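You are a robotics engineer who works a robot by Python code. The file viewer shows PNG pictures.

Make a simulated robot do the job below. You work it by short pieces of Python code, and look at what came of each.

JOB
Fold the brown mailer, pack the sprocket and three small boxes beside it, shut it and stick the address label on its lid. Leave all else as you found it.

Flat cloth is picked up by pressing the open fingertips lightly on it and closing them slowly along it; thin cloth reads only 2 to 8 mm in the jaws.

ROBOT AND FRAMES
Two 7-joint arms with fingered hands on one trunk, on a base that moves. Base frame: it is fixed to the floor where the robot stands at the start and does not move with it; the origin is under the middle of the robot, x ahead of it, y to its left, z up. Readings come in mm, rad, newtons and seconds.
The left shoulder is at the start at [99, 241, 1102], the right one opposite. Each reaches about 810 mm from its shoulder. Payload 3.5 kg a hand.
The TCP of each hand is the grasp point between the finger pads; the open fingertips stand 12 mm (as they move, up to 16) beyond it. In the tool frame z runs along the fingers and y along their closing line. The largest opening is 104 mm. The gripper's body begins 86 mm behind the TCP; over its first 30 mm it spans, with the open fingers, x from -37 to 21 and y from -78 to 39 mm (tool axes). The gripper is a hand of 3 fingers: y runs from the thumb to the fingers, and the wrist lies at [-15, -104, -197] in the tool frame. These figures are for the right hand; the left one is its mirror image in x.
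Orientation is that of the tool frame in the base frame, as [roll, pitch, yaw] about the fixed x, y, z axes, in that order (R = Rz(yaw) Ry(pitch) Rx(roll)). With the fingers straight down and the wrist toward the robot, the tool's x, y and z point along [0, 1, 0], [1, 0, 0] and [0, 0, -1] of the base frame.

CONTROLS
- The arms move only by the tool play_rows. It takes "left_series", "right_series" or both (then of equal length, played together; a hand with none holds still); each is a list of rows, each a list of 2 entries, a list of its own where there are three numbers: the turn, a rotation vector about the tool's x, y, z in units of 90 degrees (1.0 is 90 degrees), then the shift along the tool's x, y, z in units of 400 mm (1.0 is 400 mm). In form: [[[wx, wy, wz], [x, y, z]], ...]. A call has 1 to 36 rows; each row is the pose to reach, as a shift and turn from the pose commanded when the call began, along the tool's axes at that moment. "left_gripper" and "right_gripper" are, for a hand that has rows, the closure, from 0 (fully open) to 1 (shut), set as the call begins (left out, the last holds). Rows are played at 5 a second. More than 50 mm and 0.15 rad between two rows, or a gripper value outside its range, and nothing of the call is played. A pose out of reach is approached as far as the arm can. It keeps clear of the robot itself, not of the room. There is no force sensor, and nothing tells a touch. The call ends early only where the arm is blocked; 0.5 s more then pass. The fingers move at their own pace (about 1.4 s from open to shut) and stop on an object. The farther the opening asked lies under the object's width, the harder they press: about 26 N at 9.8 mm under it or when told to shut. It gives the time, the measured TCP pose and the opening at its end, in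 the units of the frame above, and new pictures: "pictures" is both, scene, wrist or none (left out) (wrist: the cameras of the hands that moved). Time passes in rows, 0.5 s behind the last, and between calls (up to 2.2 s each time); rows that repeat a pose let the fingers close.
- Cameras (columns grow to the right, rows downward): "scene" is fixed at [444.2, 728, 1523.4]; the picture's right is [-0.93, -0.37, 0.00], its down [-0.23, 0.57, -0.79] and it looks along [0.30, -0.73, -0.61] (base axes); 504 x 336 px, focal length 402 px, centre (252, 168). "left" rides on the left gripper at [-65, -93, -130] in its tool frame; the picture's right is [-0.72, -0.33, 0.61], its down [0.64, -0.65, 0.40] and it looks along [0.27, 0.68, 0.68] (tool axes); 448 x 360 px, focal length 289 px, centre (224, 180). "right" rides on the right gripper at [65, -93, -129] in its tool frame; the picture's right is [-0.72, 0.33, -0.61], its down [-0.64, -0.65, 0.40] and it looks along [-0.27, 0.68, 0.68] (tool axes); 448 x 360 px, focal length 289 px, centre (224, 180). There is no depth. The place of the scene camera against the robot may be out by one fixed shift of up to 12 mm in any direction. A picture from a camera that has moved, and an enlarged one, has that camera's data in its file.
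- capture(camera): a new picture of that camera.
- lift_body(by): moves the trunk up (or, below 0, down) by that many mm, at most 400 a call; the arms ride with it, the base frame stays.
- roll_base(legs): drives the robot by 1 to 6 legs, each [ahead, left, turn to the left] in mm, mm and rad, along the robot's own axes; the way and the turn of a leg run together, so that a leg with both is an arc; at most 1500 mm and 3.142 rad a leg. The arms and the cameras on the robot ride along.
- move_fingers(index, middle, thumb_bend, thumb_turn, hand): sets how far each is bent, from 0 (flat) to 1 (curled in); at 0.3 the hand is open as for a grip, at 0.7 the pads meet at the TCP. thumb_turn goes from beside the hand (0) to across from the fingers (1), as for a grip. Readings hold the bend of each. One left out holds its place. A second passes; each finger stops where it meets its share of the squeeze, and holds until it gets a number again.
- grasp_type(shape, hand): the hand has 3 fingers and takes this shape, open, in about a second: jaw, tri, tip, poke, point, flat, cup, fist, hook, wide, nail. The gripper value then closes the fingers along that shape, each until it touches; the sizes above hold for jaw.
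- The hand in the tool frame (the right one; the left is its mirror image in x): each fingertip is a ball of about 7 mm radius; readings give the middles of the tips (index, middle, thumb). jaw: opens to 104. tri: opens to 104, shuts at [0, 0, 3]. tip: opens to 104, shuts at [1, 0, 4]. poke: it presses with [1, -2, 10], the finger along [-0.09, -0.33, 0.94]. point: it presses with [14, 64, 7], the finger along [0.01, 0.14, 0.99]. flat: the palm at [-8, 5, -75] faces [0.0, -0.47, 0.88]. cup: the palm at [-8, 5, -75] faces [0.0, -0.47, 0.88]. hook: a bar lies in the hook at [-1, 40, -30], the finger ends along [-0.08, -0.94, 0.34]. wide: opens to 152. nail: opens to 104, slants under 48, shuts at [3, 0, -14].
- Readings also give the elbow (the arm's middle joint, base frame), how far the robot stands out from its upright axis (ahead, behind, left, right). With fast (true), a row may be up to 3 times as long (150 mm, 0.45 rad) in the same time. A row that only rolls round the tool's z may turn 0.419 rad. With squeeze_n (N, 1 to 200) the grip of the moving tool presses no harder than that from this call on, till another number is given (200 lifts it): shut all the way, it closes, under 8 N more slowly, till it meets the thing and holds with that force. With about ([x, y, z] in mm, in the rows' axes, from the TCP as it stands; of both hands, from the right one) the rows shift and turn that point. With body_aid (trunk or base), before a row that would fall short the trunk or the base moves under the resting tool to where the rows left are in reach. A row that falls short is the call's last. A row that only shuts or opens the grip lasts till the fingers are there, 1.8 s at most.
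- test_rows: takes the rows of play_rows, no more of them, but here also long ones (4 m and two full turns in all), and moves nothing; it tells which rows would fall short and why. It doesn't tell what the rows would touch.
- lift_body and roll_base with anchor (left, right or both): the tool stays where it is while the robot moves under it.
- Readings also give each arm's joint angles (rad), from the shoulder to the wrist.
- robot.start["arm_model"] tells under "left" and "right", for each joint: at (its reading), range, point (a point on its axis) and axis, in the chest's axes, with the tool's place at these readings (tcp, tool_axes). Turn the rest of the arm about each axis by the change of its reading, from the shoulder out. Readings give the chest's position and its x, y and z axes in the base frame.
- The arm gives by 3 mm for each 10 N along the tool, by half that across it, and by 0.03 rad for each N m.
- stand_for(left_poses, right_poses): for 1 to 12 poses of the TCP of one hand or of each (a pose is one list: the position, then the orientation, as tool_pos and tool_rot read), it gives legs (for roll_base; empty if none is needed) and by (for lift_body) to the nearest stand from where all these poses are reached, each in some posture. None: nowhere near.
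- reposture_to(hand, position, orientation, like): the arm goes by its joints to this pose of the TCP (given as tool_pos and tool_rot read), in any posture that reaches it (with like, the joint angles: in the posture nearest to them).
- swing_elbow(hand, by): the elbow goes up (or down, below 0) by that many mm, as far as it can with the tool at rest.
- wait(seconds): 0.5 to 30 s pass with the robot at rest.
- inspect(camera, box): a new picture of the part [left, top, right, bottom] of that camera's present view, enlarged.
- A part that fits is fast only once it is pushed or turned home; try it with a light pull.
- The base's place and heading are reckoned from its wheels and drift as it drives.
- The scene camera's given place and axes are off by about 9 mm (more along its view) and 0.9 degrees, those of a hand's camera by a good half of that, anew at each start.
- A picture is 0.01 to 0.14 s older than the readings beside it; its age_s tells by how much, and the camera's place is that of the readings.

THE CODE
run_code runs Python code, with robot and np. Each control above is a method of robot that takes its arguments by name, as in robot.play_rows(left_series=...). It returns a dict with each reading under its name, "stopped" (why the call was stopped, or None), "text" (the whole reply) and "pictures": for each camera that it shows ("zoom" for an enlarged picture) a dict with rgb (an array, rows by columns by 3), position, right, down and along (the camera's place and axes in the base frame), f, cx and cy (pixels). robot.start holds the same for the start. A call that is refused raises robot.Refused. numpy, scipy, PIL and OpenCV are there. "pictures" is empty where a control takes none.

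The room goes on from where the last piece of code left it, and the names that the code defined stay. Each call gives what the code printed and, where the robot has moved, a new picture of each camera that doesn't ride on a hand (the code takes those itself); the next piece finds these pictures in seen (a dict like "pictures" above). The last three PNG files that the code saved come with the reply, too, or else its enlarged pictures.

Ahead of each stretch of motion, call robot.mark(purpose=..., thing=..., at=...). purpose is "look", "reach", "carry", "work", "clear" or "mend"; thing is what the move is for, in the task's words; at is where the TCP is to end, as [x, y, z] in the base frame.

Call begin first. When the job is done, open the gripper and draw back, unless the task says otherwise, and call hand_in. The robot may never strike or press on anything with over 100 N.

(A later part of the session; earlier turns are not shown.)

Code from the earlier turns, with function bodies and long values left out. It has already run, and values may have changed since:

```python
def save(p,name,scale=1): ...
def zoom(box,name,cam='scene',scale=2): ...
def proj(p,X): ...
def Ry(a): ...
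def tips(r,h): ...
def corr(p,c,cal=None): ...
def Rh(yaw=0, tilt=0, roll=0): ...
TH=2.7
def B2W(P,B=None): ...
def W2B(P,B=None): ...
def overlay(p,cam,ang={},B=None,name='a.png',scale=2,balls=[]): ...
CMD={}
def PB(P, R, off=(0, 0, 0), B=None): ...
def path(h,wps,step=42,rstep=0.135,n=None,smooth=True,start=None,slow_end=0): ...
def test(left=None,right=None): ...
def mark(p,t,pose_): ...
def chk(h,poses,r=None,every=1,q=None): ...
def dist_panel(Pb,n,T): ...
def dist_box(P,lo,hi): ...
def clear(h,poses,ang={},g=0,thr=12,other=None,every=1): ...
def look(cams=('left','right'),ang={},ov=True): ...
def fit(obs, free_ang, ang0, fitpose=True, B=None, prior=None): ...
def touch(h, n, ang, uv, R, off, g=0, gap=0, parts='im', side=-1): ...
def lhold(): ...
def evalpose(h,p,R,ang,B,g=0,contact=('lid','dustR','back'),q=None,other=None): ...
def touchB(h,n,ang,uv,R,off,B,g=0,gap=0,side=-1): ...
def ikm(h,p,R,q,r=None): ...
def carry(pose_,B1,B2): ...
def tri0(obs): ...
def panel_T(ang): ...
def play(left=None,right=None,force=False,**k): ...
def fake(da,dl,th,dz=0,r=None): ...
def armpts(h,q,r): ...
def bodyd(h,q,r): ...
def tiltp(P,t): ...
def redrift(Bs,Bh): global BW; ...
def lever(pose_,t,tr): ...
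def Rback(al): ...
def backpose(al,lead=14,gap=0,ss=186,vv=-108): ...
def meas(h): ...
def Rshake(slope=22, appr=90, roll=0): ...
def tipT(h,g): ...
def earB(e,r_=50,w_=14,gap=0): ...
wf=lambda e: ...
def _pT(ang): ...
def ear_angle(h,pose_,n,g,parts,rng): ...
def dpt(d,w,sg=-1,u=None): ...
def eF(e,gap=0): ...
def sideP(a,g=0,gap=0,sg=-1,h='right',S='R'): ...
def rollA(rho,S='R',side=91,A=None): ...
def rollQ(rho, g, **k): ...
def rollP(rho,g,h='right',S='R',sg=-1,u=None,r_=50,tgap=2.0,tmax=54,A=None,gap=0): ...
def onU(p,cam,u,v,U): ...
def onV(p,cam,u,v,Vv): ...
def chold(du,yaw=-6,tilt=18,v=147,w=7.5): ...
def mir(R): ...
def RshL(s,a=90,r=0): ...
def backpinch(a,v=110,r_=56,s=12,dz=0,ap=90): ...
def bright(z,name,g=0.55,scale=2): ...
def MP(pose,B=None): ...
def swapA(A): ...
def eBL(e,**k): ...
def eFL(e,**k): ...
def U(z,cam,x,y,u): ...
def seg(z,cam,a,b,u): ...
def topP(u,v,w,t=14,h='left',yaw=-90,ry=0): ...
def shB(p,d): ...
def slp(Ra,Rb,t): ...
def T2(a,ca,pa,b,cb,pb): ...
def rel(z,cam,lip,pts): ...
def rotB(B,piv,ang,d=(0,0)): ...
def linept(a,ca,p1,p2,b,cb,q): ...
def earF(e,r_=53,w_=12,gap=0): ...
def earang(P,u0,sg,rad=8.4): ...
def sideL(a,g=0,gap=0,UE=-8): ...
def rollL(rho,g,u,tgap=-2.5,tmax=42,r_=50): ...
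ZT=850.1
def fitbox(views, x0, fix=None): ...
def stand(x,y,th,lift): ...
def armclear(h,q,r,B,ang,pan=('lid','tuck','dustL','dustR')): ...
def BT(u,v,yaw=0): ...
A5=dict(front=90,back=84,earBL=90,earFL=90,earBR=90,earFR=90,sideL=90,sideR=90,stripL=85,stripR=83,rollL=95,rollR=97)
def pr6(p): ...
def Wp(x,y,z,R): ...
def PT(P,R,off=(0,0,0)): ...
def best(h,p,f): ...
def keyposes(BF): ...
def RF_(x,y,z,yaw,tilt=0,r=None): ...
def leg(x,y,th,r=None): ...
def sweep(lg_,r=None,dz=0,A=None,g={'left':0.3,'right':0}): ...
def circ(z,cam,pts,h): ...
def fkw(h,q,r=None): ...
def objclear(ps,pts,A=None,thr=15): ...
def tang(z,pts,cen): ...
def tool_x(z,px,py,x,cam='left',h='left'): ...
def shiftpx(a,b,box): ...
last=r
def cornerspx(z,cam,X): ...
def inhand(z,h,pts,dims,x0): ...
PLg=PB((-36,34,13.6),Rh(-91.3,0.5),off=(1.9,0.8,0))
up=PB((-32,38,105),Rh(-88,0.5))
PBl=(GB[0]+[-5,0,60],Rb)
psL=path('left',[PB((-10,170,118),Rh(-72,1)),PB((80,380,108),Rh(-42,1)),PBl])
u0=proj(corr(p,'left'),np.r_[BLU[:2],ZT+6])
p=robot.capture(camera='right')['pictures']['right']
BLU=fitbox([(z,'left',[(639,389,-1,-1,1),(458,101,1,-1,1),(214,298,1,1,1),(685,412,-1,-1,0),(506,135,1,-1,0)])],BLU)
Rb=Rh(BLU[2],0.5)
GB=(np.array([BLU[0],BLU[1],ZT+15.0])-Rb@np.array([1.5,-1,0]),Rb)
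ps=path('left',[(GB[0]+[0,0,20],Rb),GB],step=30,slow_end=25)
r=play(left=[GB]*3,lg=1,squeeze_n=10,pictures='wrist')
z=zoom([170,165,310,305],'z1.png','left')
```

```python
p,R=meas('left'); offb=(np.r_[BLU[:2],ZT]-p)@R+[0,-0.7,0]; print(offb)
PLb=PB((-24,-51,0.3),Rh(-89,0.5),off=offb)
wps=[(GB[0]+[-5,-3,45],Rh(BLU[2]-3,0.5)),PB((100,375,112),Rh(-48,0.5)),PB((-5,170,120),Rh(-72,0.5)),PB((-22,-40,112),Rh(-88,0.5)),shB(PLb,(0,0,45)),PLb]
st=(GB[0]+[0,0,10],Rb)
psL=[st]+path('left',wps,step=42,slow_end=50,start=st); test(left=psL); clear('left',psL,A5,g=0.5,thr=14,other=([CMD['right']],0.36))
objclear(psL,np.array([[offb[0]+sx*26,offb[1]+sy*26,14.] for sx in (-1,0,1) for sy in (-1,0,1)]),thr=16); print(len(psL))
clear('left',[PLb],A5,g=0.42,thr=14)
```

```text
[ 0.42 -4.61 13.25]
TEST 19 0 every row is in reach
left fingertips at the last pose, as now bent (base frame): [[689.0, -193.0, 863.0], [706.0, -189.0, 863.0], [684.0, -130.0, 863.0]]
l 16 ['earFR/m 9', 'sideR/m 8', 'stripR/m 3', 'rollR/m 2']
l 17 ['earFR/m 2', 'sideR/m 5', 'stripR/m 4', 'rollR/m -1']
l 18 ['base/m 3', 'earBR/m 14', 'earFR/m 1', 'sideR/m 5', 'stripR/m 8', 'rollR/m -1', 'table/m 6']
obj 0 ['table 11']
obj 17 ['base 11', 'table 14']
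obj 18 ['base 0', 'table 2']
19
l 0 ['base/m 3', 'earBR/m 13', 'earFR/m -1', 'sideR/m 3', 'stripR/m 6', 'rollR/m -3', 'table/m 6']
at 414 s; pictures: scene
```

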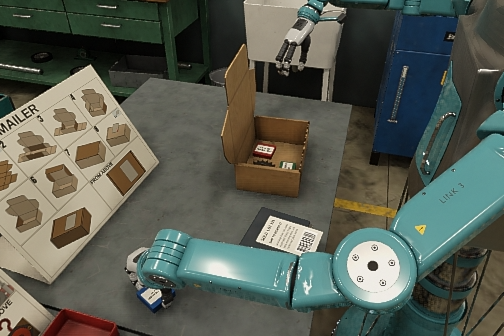

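```python
offb=np.array([0.4,-0.5,13.25])
PLb=PB((-23,-47,0.5),Rh(-91,0.5),off=offb)
wps=[(GB[0]+[-5,-3,45],Rh(BLU[2]-3,0.5)),PB((100,375,112),Rh(-48,0.5)),PB((-5,170,120),Rh(-72,0.5)),PB((-22,-36,112),Rh(-89,0.5)),shB(PLb,(0,1,45)),PLb]
psL=[st]+path('left',wps,step=42,slow_end=50,start=st); clear('left',psL,A5,g=0.5,thr=10,other=([CMD['right']],0.36))
mark('carry','small blue box',PLb)
r=play(left=psL,pictures='wrist'); print(r['left_fingertips'])
overlay(r['pictures']['left'],'left',A5,name='l.png')
p=robot.capture(camera='right')['pictures']['right']; save(p,'r.png',2)
```

```text
l 16 ['rollR/m 10']
l 17 ['earFR/m 9', 'rollR/m 7']
l 18 ['base/m 3', 'earFR/m 9', 'rollR/m 7', 'table/m 6']
left n 19 tcpB [-22.29 -48.15  15.3 ] errB [ 1.12 -0.77  1.55] rot err 0.005 open 44.3 tipsB [[-28.8, -75.0, 11.0], [-12.2, -75.3, 11.0], [-20.8, -12.9, 11.8]] q [1.093, -0.061, -1.391, 0.986, 1.358, -0.86, -0.621]
[[-6.0, 26.9, 4.6], [10.6, 26.9, 4.7], [0.8, -35.3, 3.1]]
at 418 s; pictures: scene, l.png, r.png
```

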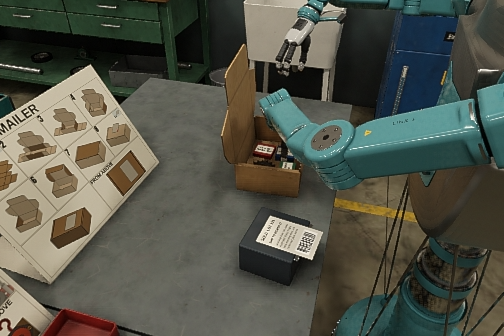

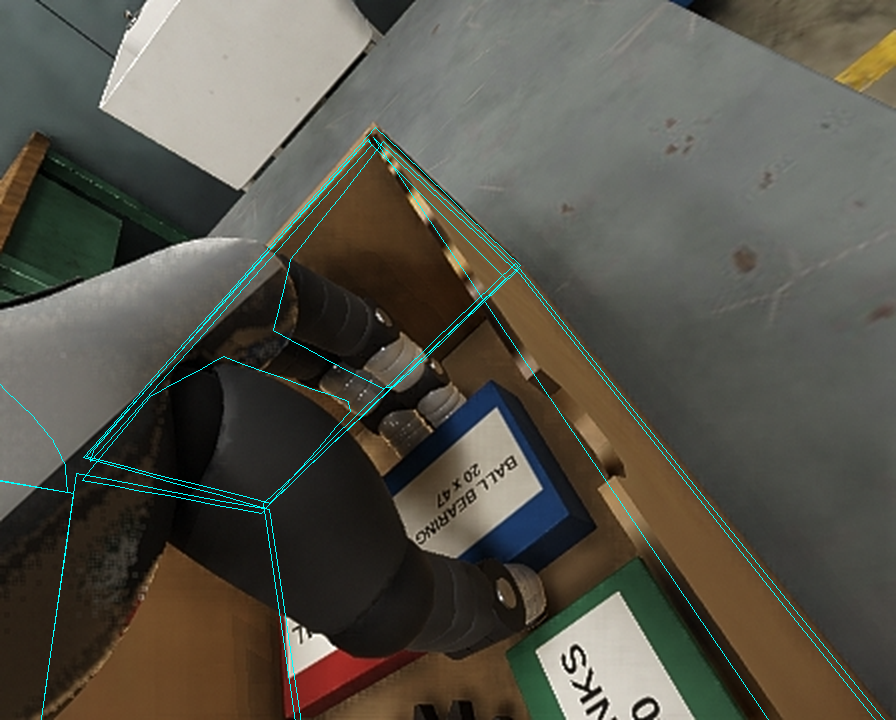

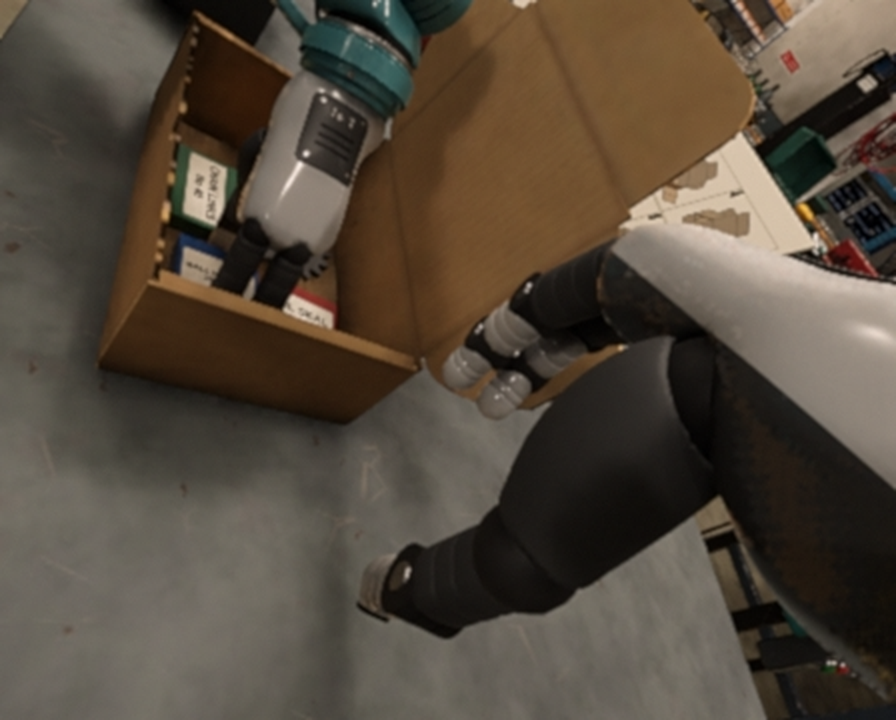

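```python
up=PB((-24,-25,110),Rh(-86,0.5))
mark('clear','small blue box',up)
r=play(left=[shB(PLb,(0,3.5,0.5))]*2,lg=0.45); print(r['left_fingertips'])
r=play(left=path('left',[shB(PLb,(0,4,35)),up],step=35),pictures='wrist')
save(r['pictures']['left'],'l.png',2)
p=robot.capture(camera='right')['pictures']['right']; overlay(p,'right',A5,name='r.png')
z2=zoom([205,30,345,205],'z2.png','scene')
```

```text
left n 2 tcpB [-22.42 -43.56  13.9 ] errB [ 0.99  0.32 -0.35] rot err 0.005 open 53.4 tipsB [[-28.8, -75.4, 10.0], [-12.7, -75.7, 10.9], [-22.2, -5.0, 10.9]] q [1.11, -0.042, -1.424, 1.007, 1.386, -0.843, -0.609]
[[-5.7, 31.9, 4.3], [10.4, 31.9, 3.4], [-0.6, -38.6, 2.5]]
left n 3 tcpB [-24.67 -23.4  109.4 ] errB [-0.67  1.6  -0.6 ] rot err 0.009 open 57.4 tipsB [[-27.9, -59.3, 105.6], [-11.1, -59.0, 105.4], [-26.5, 13.8, 106.2]] q [1.26, 0.119, -1.403, 1.381, 1.302, -0.958, -0.232]
at 420 s; pictures: scene, l.png, r.png, z2.png
```

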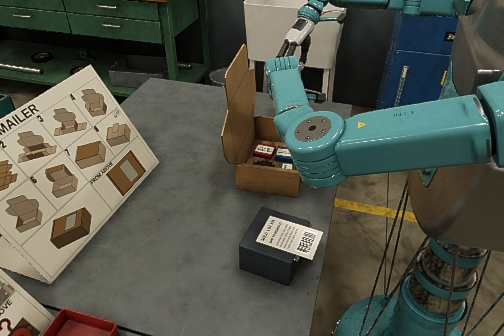

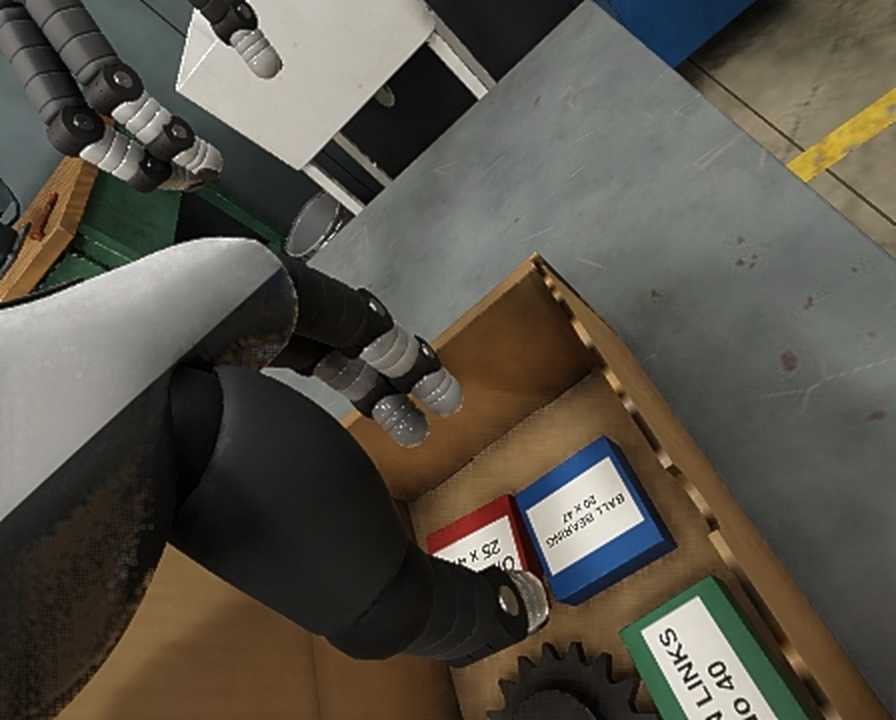

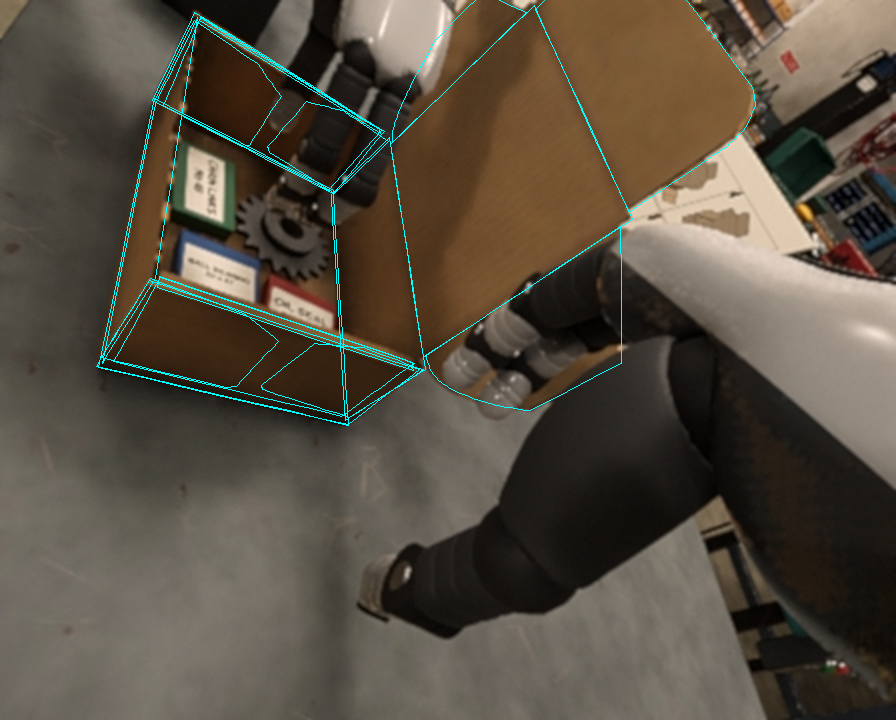

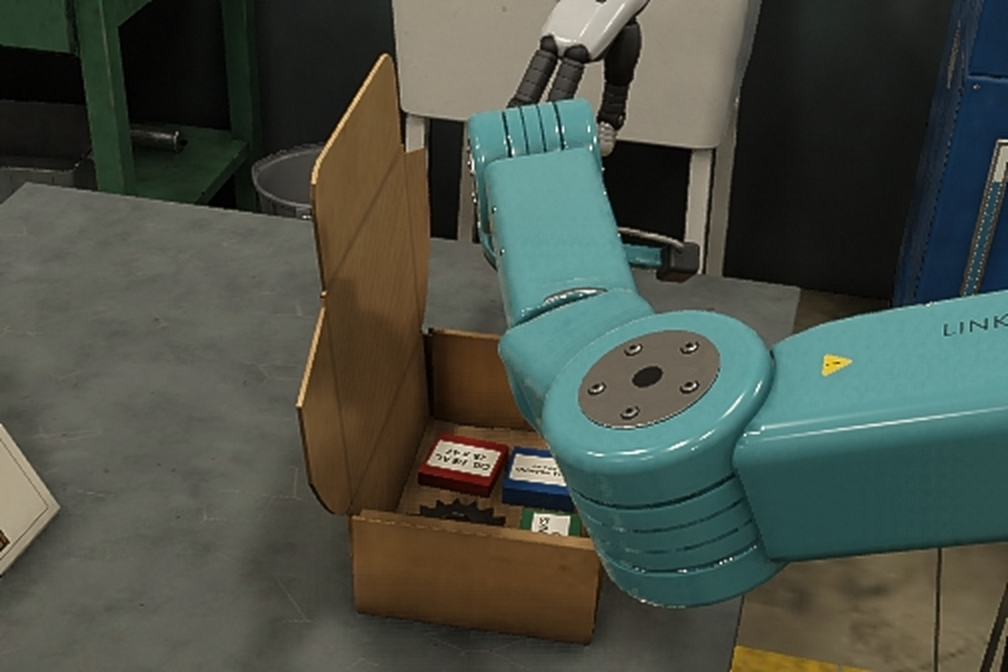

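```python
zr1=zoom([180,0,400,215],'z1.png','right'); overlay(zr1,'right',A5,name='z2.png')
T=panel_T(A5); 
def onp(n,uv,A=None,w=-TH/2): 
    T=panel_T(A5 if A is None else A); return T[n][0]@np.array([uv[0],uv[1],w])+T[n][1]
print(TH,onp('lid',(154,0)),onp('lid',(301.5,0)),onp('tuck',(373,0)))
A_=dict(A5,tuck=90,dustL=90); print(onp('tuck',(373,0),A_),onp('tuck',(373,0),A_,0),onp('dustL',(250,175),A_),onp('dustL',(250,175),A_,0),onp('dustL',(250,175),A_,-TH))
A_=dict(A5,back=90,lid=90,tuck=90,dustL=90); print(onp('lid',(301.5,0),A_,0),onp('lid',(301.5,0),A_,-TH),onp('tuck',(373,0),A_,0),onp('tuck',(373,0),A_,-TH),onp('front',(-154,0),A_,0),onp('rollL',(0,210),A_,0),onp('rollL',(0,210),A_,-TH),onp('stripL',(0,200),A_,-TH))
la=A5['back']+A5['lid']
Rs=Ry(90-la)@RshL(15,90,0); print(Rs)
SUP=PB(onp('lid',(154+124,109.5)),Rs,(2.5,0,3.5)); print(W2B(SUP[0]),best('left',SUP,last),'cam',W2B(SUP[0]+SUP[1]@[-65,-93,-130]),'wrist',W2B(SUP[0]+SUP[1]@[15,-104,-197]))
```

```text
2.7 [84.6   0.   75.73] [ 99.25   0.   222.5 ] [106.35   0.   293.64]
[ 28.1   0.  229.6] [ 27.97   0.   228.25] [ 25.48 106.   178.1 ] [ 25.48 104.65 178.1 ] [ 25.48 107.35 178.1 ]
[-71.    0.   74.8] [-71.    0.   77.5] [-69.65   0.     4.65] [-72.35   0.     4.65] [-75.15   0.    76.15] [  0.   114.37  70.17] [  0.   111.67  70.17] [  0.   116.13  78.26]
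[[-0.1   1.   -0.03]
 [ 0.26  0.   -0.97]
 [-0.96 -0.1  -0.26]]
[ 97.25 112.23 202.42] (np.float64(0.8417311153169065), np.float64(435.1442963799442), array([ 0.7 ,  0.55, -0.75,  1.67,  1.08, -0.49,  1.21])) cam [ 14.28 220.98 307.61] wrist [ -2.61 306.4  249.06]
at 420 s; pictures: z1.png, z2.png
```

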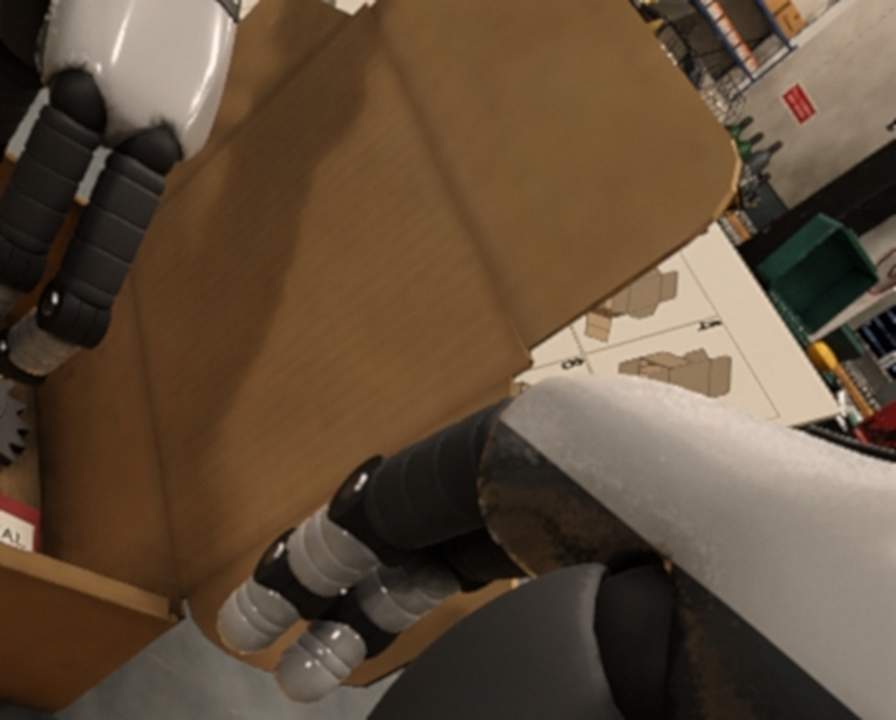

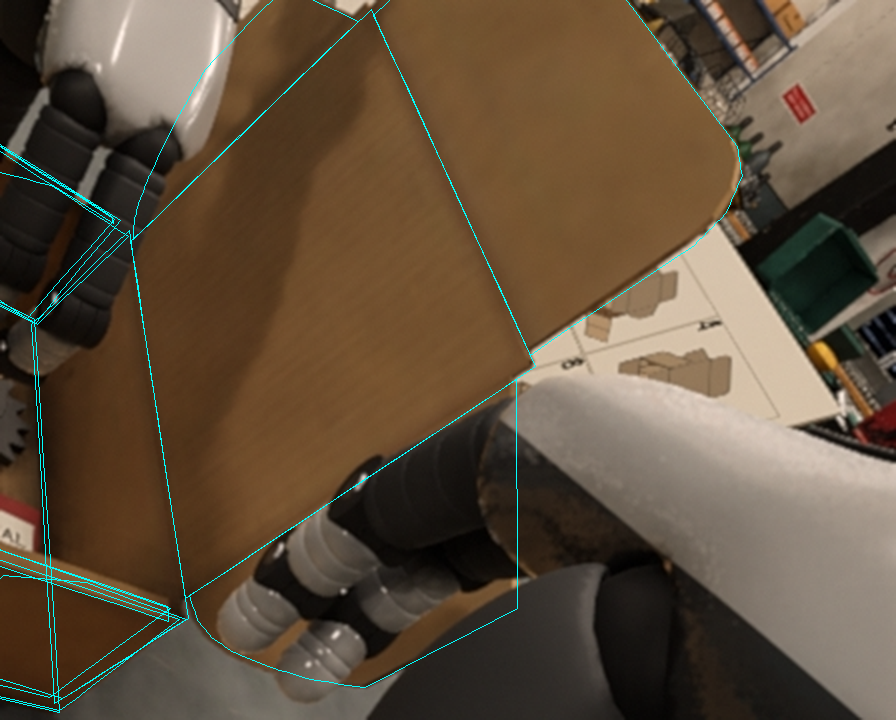

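```python
def fng(h,g): t=tipT(h,g); return (t[0]+t[1])/2
def tuckarc(yaw,tilt,g,v=52,ths=(0,12,25,40,55,70,85,100,110,118),A0=None):
    out=[];As=[]
    for th in ths:
        A=dict(A5 if A0 is None else A0,tuck=th); d=np.interp(th,[0,60,120],[58,54,50])
        out.append(touch('right','tuck',A,(301.5+d,v),Rh(yaw,np.interp(th,[0,120],tilt)),fng('right',g),g=g)); As.append(A)
    return out,As
for yaw,tilt in ((10,(12,15)),(25,(15,15)),(15,(20,10))):
    arc,As=tuckarc(yaw,tilt,0.2); print(yaw,tilt)
    m,bd,q=best('right',arc[0],last)
    for p_,A in zip(arc,As):
        q,m=ikm('right',*p_,q,last); print('  ',A['tuck'],np.round(W2B(p_[0])),'tip',np.round(W2B(p_[0]+p_[1]@fng('right',0.2))),np.round(q,2),round(m,2),round(bodyd('right',q,last)))
    clear('right',arc,As,g=0.2,thr=25,other=([SUP],1.0))
```

```text
10 (12, 15)
   0 [ 71.  46. 272.] tip [118.  52. 279.] [ 1.28  0.37 -1.04  1.86  0.6  -1.54  0.91] 0.47 413
   12 [ 56.  46. 274.] tip [103.  52. 280.] [ 1.33  0.41 -1.11  1.93  0.63 -1.54  0.99] 0.47 401
   25 [ 42.  46. 272.] tip [ 90.  52. 279.] [ 1.37  0.45 -1.17  1.99  0.65 -1.53  1.07] 0.47 388
   40 [ 28.  46. 266.] tip [ 76.  52. 274.] [ 1.41  0.49 -1.24  2.06  0.66 -1.52  1.15] 0.46 374
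   55 [ 17.  46. 257.] tip [ 64.  52. 265.] [ 1.43  0.51 -1.31  2.11  0.65 -1.51  1.22] 0.4 362
   70 [  8.  46. 246.] tip [ 55.  52. 254.] [ 1.44  0.53 -1.37  2.15  0.62 -1.5   1.28] 0.36 352
   85 [  2.  46. 232.] tip [ 49.  52. 241.] [ 1.44  0.54 -1.42  2.17  0.58 -1.48  1.32] 0.34 346
   100 [  0.  46. 219.] tip [ 47.  52. 227.] [ 1.42  0.55 -1.46  2.18  0.53 -1.46  1.35] 0.33 343
   110 [  1.  46. 210.] tip [ 48.  52. 218.] [ 1.41  0.55 -1.47  2.18  0.5  -1.45  1.36] 0.34 343
   118 [  2.  46. 203.] tip [ 50.  52. 212.] [ 1.39  0.55 -1.48  2.17  0.48 -1.43  1.36] 0.35 344
r 0 ['tuck/i -0']
r 1 ['tuck/i -0']
r 2 ['tuck/i -0']
r 3 ['tuck/i -0']
r 4 ['tuck/i -0']
r 5 ['tuck/i -0']
r 6 ['tuck/i -0']
r 7 ['tuck/m -0']
r 8 ['tuck/m -0']
r 9 ['tuck/m -0']
25 (15, 15)
   0 [ 77.  34. 270.] tip [121.  52. 279.] [ 1.22  0.48 -0.96  1.86  0.75 -1.29  0.61] 0.65 440
   12 [ 62.  34. 272.] tip [106.  52. 281.] [ 1.24  0.52 -1.    1.93  0.76 -1.3   0.67] 0.58 430
   25 [ 48.  34. 271.] tip [ 92.  52. 280.] [ 1.25  0.55 -1.03  1.99  0.76 -1.3   0.72] 0.52 419
   40 [ 33.  34. 266.] tip [ 77.  52. 275.] [ 1.26  0.59 -1.07  2.05  0.75 -1.3   0.78] 0.46 406
   55 [ 21.  34. 257.] tip [ 65.  52. 266.] [ 1.25  0.61 -1.1   2.11  0.73 -1.3   0.83] 0.41 395
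   70 [ 11.  34. 245.] tip [ 55.  52. 254.] [ 1.24  0.64 -1.14  2.15  0.7  -1.28  0.87] 0.37 387
   85 [  5.  34. 232.] tip [ 49.  52. 241.] [ 1.23  0.65 -1.17  2.17  0.66 -1.26  0.89] 0.35 381
   100 [  3.  34. 218.] tip [ 47.  52. 227.] [ 1.2   0.66 -1.2   2.17  0.62 -1.24  0.91] 0.34 380
   110 [  4.  34. 210.] tip [ 48.  52. 219.] [ 1.19  0.67 -1.22  2.16  0.6  -1.22  0.92] 0.35 380
   118 [  5.  34. 203.] tip [ 49.  52. 212.] [ 1.19  0.67 -1.23  2.16  0.59 -1.2   0.92] 0.36 381
r 0 ['tuck/i -0']
r 1 ['tuck/i -0']
r 2 ['tuck/i -0']
r 3 ['tuck/i -0']
r 4 ['tuck/i -0']
r 5 ['tuck/i -0']
r 6 ['tuck/i -0']
r 7 ['tuck/m -0']
r 8 ['tuck/m -0']
r 9 ['tuck/m -0']
15 (20, 10)
   0 [ 76.  42. 265.] tip [122.  52. 279.] [ 1.13  0.41 -0.95  1.95  0.46 -1.4   0.8 ] 0.57 409
   12 [ 60.  42. 268.] tip [106.  52. 281.] [ 1.16  0.44 -0.99  2.01  0.5  -1.44  0.85] 0.51 399
   25 [ 44.  42. 268.] tip [ 90.  52. 279.] [ 1.19  0.47 -1.03  2.06  0.53 -1.47  0.91] 0.45 387
   40 [ 30.  42. 263.] tip [ 76.  52. 274.] [ 1.23  0.5  -1.08  2.1   0.56 -1.48  0.97] 0.41 376
   55 [ 18.  42. 256.] tip [ 64.  52. 265.] [ 1.26  0.53 -1.14  2.14  0.58 -1.48  1.03] 0.38 368
   70 [  9.  42. 246.] tip [ 55.  52. 254.] [ 1.28  0.55 -1.2   2.16  0.59 -1.48  1.08] 0.36 362
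   85 [  3.  42. 233.] tip [ 49.  52. 241.] [ 1.3   0.56 -1.25  2.17  0.6  -1.46  1.11] 0.35 360
   100 [  0.  42. 221.] tip [ 47.  52. 227.] [ 1.31  0.57 -1.3   2.16  0.61 -1.44  1.14] 0.36 361
   110 [  1.  42. 213.] tip [ 48.  52. 218.] [ 1.33  0.57 -1.33  2.14  0.61 -1.41  1.15] 0.37 363
   118 [  2.  42. 207.] tip [ 49.  52. 212.] [ 1.34  0.57 -1.36  2.13  0.62 -1.4   1.16] 0.39 366
r 0 ['tuck/i -0']
r 1 ['tuck/i -0']
r 2 ['tuck/i -0']
r 3 ['tuck/i -0']
r 4 ['tuck/i -0']
r 5 ['tuck/i -0']
r 6 ['tuck/i -0']
r 7 ['tuck/m -0']
r 8 ['tuck/m -0']
r 9 ['tuck/m -0']
at 420 s; pictures: none, as the robot has not moved
```

```python
arc,As=tuckarc(20,(14,14),0.2,v=58)
back=lambda p,d:(p[0]-p[1][:,2]*d,p[1])
R0=CMD['left'][1]
preS=back(SUP,40)
wl=[(B2W([-12,110,160]),slp(R0,SUP[1],0.45)),(B2W([45,205,215]),slp(R0,SUP[1],0.9)),shB(back(SUP,88),(-3,0,0)),preS]
psL=path('left',wl)
R1=CMD['right'][1]; preT=shB(arc[0],(14,0,45))
wr=[(B2W([15,-170,275]),slp(R1,preT[1],0.5)),(B2W([70,-60,322]),preT[1]),shB(preT,(0,-10,0))]
psR=path('right',wr); n=max(len(psL),len(psR)); psL=path('left',wl,n=n); psR=path('right',wr,n=n)
test(left=psL,right=psR); clear('left',psL,A5,g=0.3,thr=22,other=(psR,0.2)); clear('right',psR,A5,g=0.2,thr=22)
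chk('left',psL,every=4); chk('right',psR,every=4);
```

```text
TEST 16 16 every row is in reach
left fingertips at the last pose, as now bent (base frame): [[813.0, 60.0, 1066.0], [811.0, 64.0, 1050.0], [740.0, 51.0, 1068.0]]
right fingertips at the last pose, as now bent (base frame): [[819.0, -32.0, 1174.0], [828.0, -47.0, 1174.0], [754.0, -77.0, 1155.0]]
l 9 ['dustL/m 21']
l 10 ['dustL/m 19']
l 11 ['dustL/m 21']
l 12 ['dustL/m 21']
0 tcp [-24.  -2. 117.] wrist [-13. 118. 305.] elb [-119.  378.  297.] q [ 1.22  0.22 -1.34  1.47  1.32 -0.95 -0.16] m0.62 j2 
4 tcp [-17.  80. 147.] wrist [-10. 250. 293.] elb [-162.  483.  266.] q [ 1.01  0.56 -1.11  1.72  1.43 -0.83  0.07] m0.79 j4 
8 tcp [  1. 155. 180.] wrist [-24. 354. 278.] elb [-221.  552.  255.] q [ 0.77  0.8  -0.86  1.84  1.6  -0.67  0.29] m0.67 j4 
12 tcp [ 42. 205. 213.] wrist [-34. 407. 272.] elb [-256.  576.  251.] q [ 0.6   0.89 -0.67  1.86  1.61 -0.52  0.69] m0.65 j4 
15 tcp [ 98. 151. 213.] wrist [ -2. 345. 259.] elb [-218.  520.  228.] q [ 0.71  0.67 -0.75  1.7   1.25 -0.48  1.13] m0.81 j4 
0 tcp [  -8. -227.  195.] wrist [ -68. -345.  375.] elb [-343. -393.  351.] q [ 1.03  1.17 -0.89  1.63  1.9  -1.09 -0.83] m0.89 j4 
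4 tcp [  11. -179.  267.] wrist [ -83. -283.  442.] elb [-329. -390.  364.] q [ 1.15  1.14 -0.85  1.84  1.62 -1.05 -0.25] m0.67 j4 
8 tcp [  48. -112.  310.] wrist [ -73. -194.  479.] elb [-271. -361.  373.] q [ 1.34  0.94 -0.95  1.91  1.25 -1.14  0.31] m0.60 j4 
12 tcp [ 76. -31. 322.] wrist [-59. -96. 488.] elb [-211. -309.  389.] q [ 1.49  0.7  -1.12  1.88  0.99 -1.24  0.7 ] m0.63 j4 
15 tcp [ 89.  34. 316.] wrist [-46. -31. 482.] elb [-178. -264.  400.] q [ 1.55  0.52 -1.23  1.79  0.91 -1.24  0.82] m0.72 j4
at 420 s; pictures: scene
```

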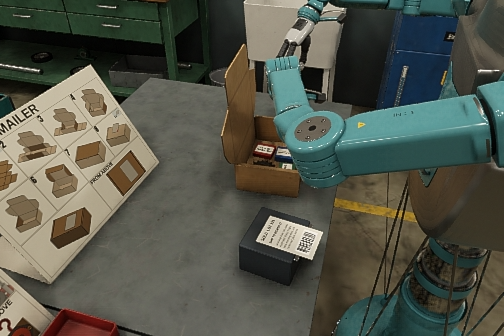

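```python
mark('reach','mailer lid',SUP)
r=play(left=psL,right=psR,lg=0.3,rg=0.2,squeeze_n=200)
o=look(('left','right'),A5)
z3=zoom([190,20,345,205],'c.png','scene'); overlay(z3,'scene',A5,name='c.png')
```

```text
left n 16 tcpB [ 97.32 150.62 214.  ] errB [-0.95 -0.25  1.28] rot err 0.003 open 73.0 tipsB [[141.4, 144.5, 214.6], [139.6, 149.4, 198.0], [54.3, 148.0, 217.7]] q [0.908, 0.787, -1.07, 1.707, 1.241, -0.267, 1.311]
right n 16 tcpB [ 90.53  34.31 315.2 ] errB [ 2.    0.27 -0.32] rot err 0.004 open 84.1 tipsB [[133.4, 56.7, 323.2], [138.1, 41.1, 323.3], [46.1, 18.2, 299.3]] q [1.456, 0.476, -1.11, 1.78, 0.852, -1.311, 0.752]
at 425 s; pictures: scene, a.png, b.png, c.png
```

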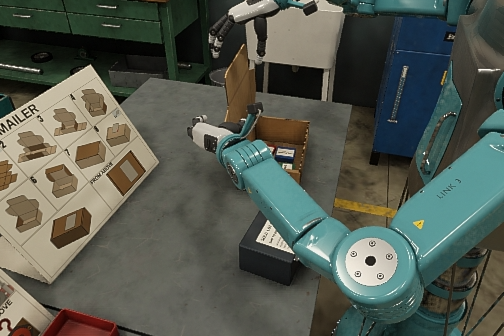

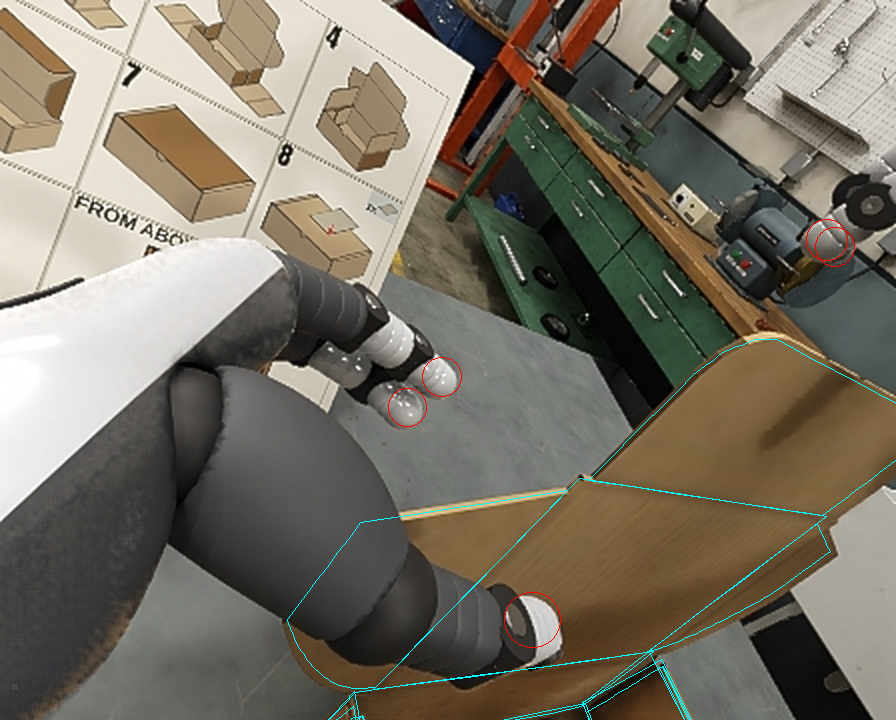

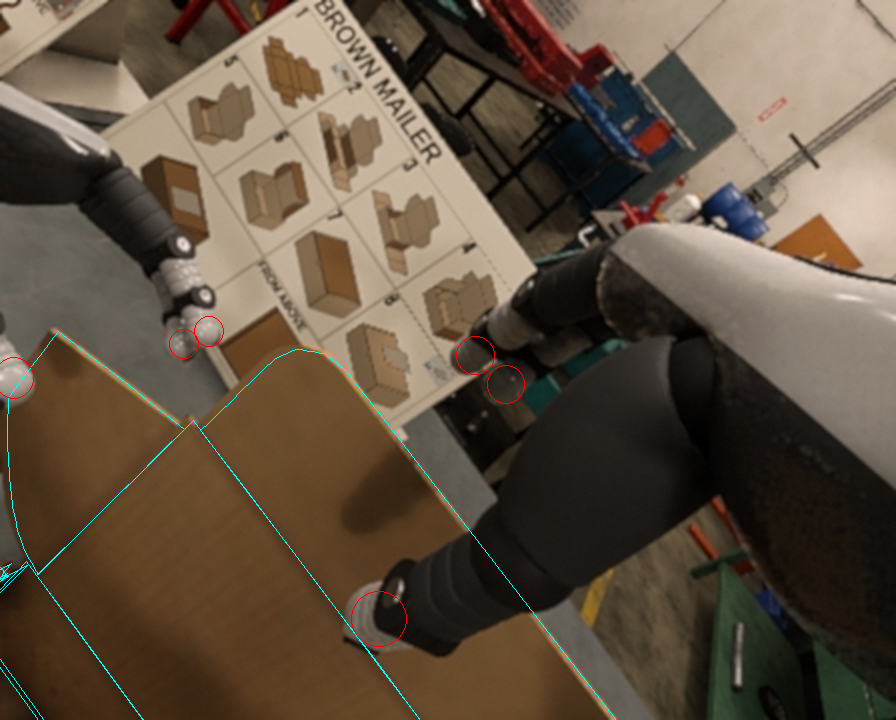

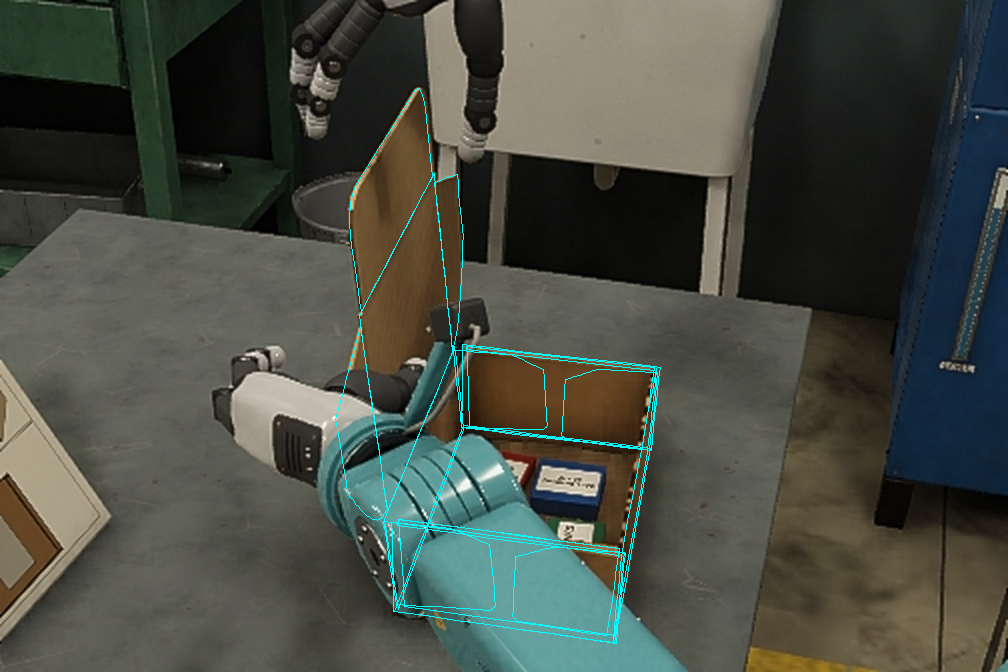

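```python
mark('reach','mailer lid',SUP)
T0=shB(arc[0],(9,0,0))
psL=path('left',[SUP],step=22); psR=path('right',[T0],n=len(psL),step=25)
r=play(left=psL,right=psR,lg=0.6)
r=play(left=[SUP],lg=1.0)
print(r['left_fingertips'])
o=look(('left','right'),A5)
```

```text
left n 2 tcpB [ 95.9  111.81 201.3 ] errB [-1.35 -0.43 -1.12] rot err 0.007 open 45.7 tipsB [[125.5, 105.7, 203.4], [124.0, 110.3, 186.8], [65.0, 108.8, 202.8]] q [0.848, 0.653, -1.002, 1.672, 1.028, -0.326, 1.428]
right n 2 tcpB [ 84.38  44.08 270.3 ] errB [ 0.85  0.04 -0.22] rot err 0.005 open 84.1 tipsB [[127.4, 66.4, 278.2], [133.5, 50.0, 278.1], [39.9, 28.1, 254.5]] q [1.384, 0.485, -1.175, 1.824, 0.757, -1.258, 0.82]
left n 1 tcpB [ 95.78 111.72 201.  ] errB [-1.46 -0.51 -1.42] rot err 0.005 open 0.0 tipsB [[99.2, 107.1, 204.9], [98.6, 111.0, 189.7], [87.9, 107.7, 201.3]] q [0.846, 0.653, -1.002, 1.672, 1.025, -0.328, 1.429]
[[-5.2, 3.0, 3.4], [10.4, 3.9, 3.5], [-0.6, -7.9, 4.0]]
at 428 s; pictures: scene, a.png, b.png
```

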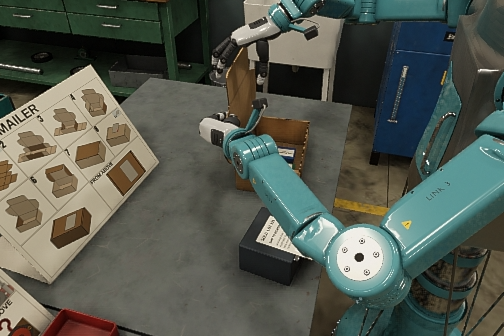

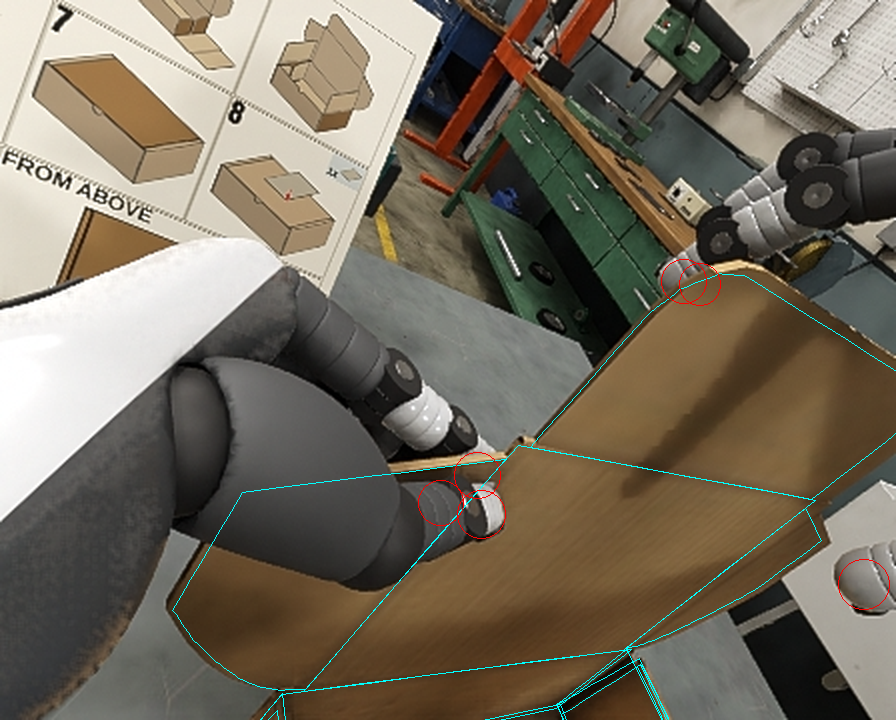

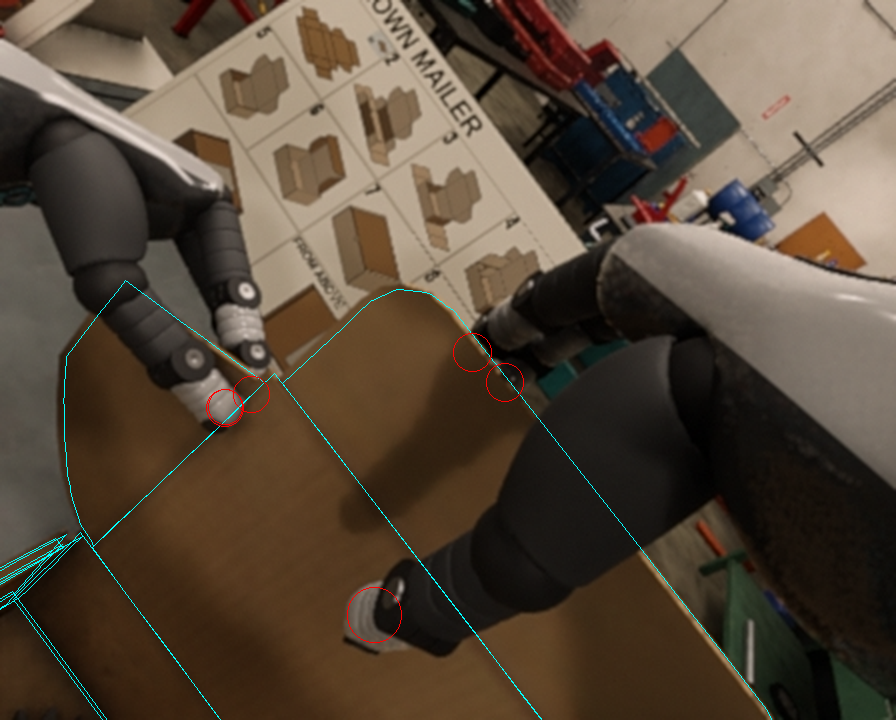

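```python
A5.update(back=85,lid=0.6); print(onp('lid',(278,109)))
ths=(0,8,16,25,37,50,65,80,93,104,112,117)
arc,As=tuckarc(20,(14,14),0.2,v=58,ths=ths)
mark('work','mailer tuck flap',arc[-1])
r=play(right=arc[:6]); print(W2B(meas('left')[0]),r['left_fingertips'])
o=look(('left','right'),As[5])
z3=zoom([190,20,345,205],'c.png','scene'); overlay(z3,'scene',As[5],name='c.png')
```

```text
[ 92.77 109.   199.49]
right n 6 tcpB [ 19.44  43.35 263.6 ] errB [ 2.42 -0.69  3.29] rot err 0.010 open 84.6 tipsB [[66.5, 65.7, 274.3], [68.5, 49.2, 271.9], [-24.9, 27.5, 247.4]] q [1.323, 0.564, -1.169, 2.108, 0.686, -1.388, 0.969]
[ 94.55 110.41 201.4 ] [[-6.4, 0.8, 3.5], [11.0, 5.2, 4.4], [0.9, -9.1, 3.4]]
at 430 s; pictures: scene, a.png, b.png, c.png
```

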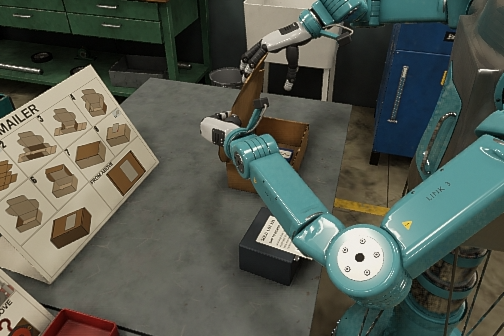

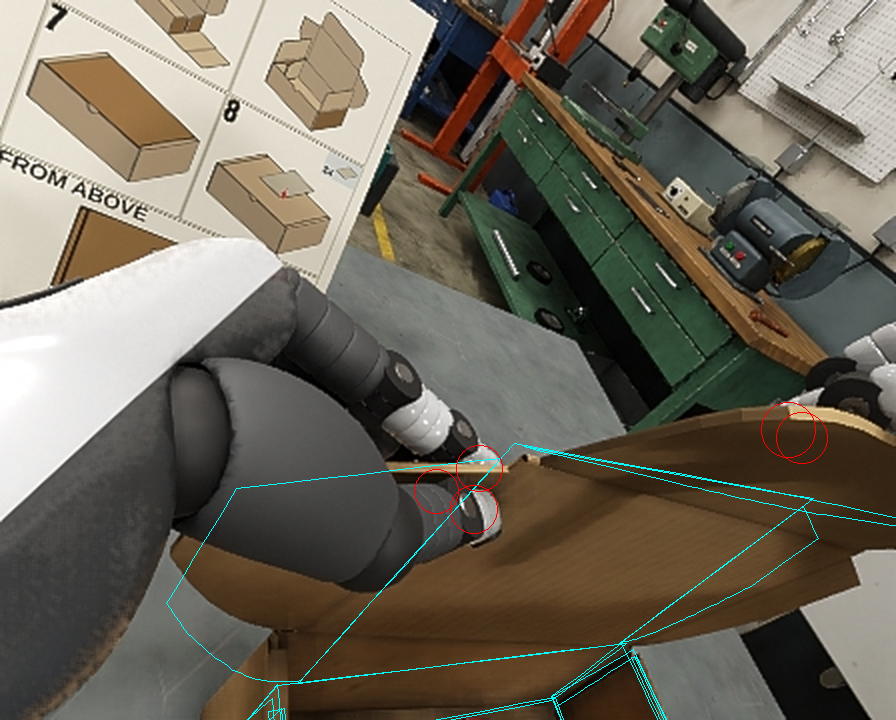

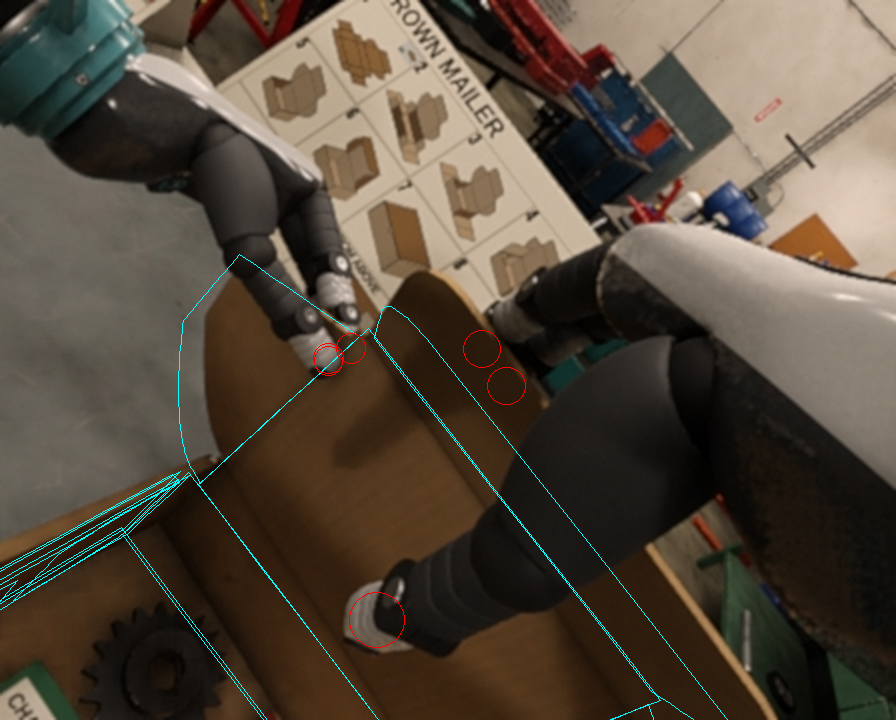

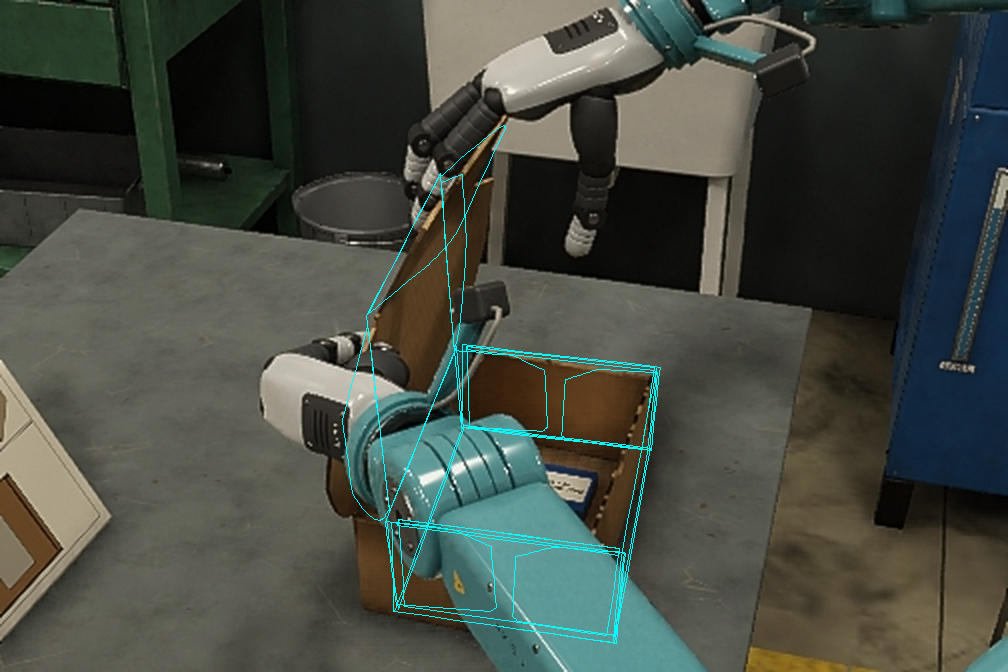

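```python
zs=zoom([200,40,330,205],'a.png','scene'); bright(zs,'a.png',0.7)
pl=zoom([70,170,448,360],'b.png','left'); bright(pl,'b.png',0.7)
pr=zoom([0,110,380,360],'c.png','right'); bright(pr,'c.png',0.6)
```

```text
at 430 s; pictures: a.png, b.png, c.png
```

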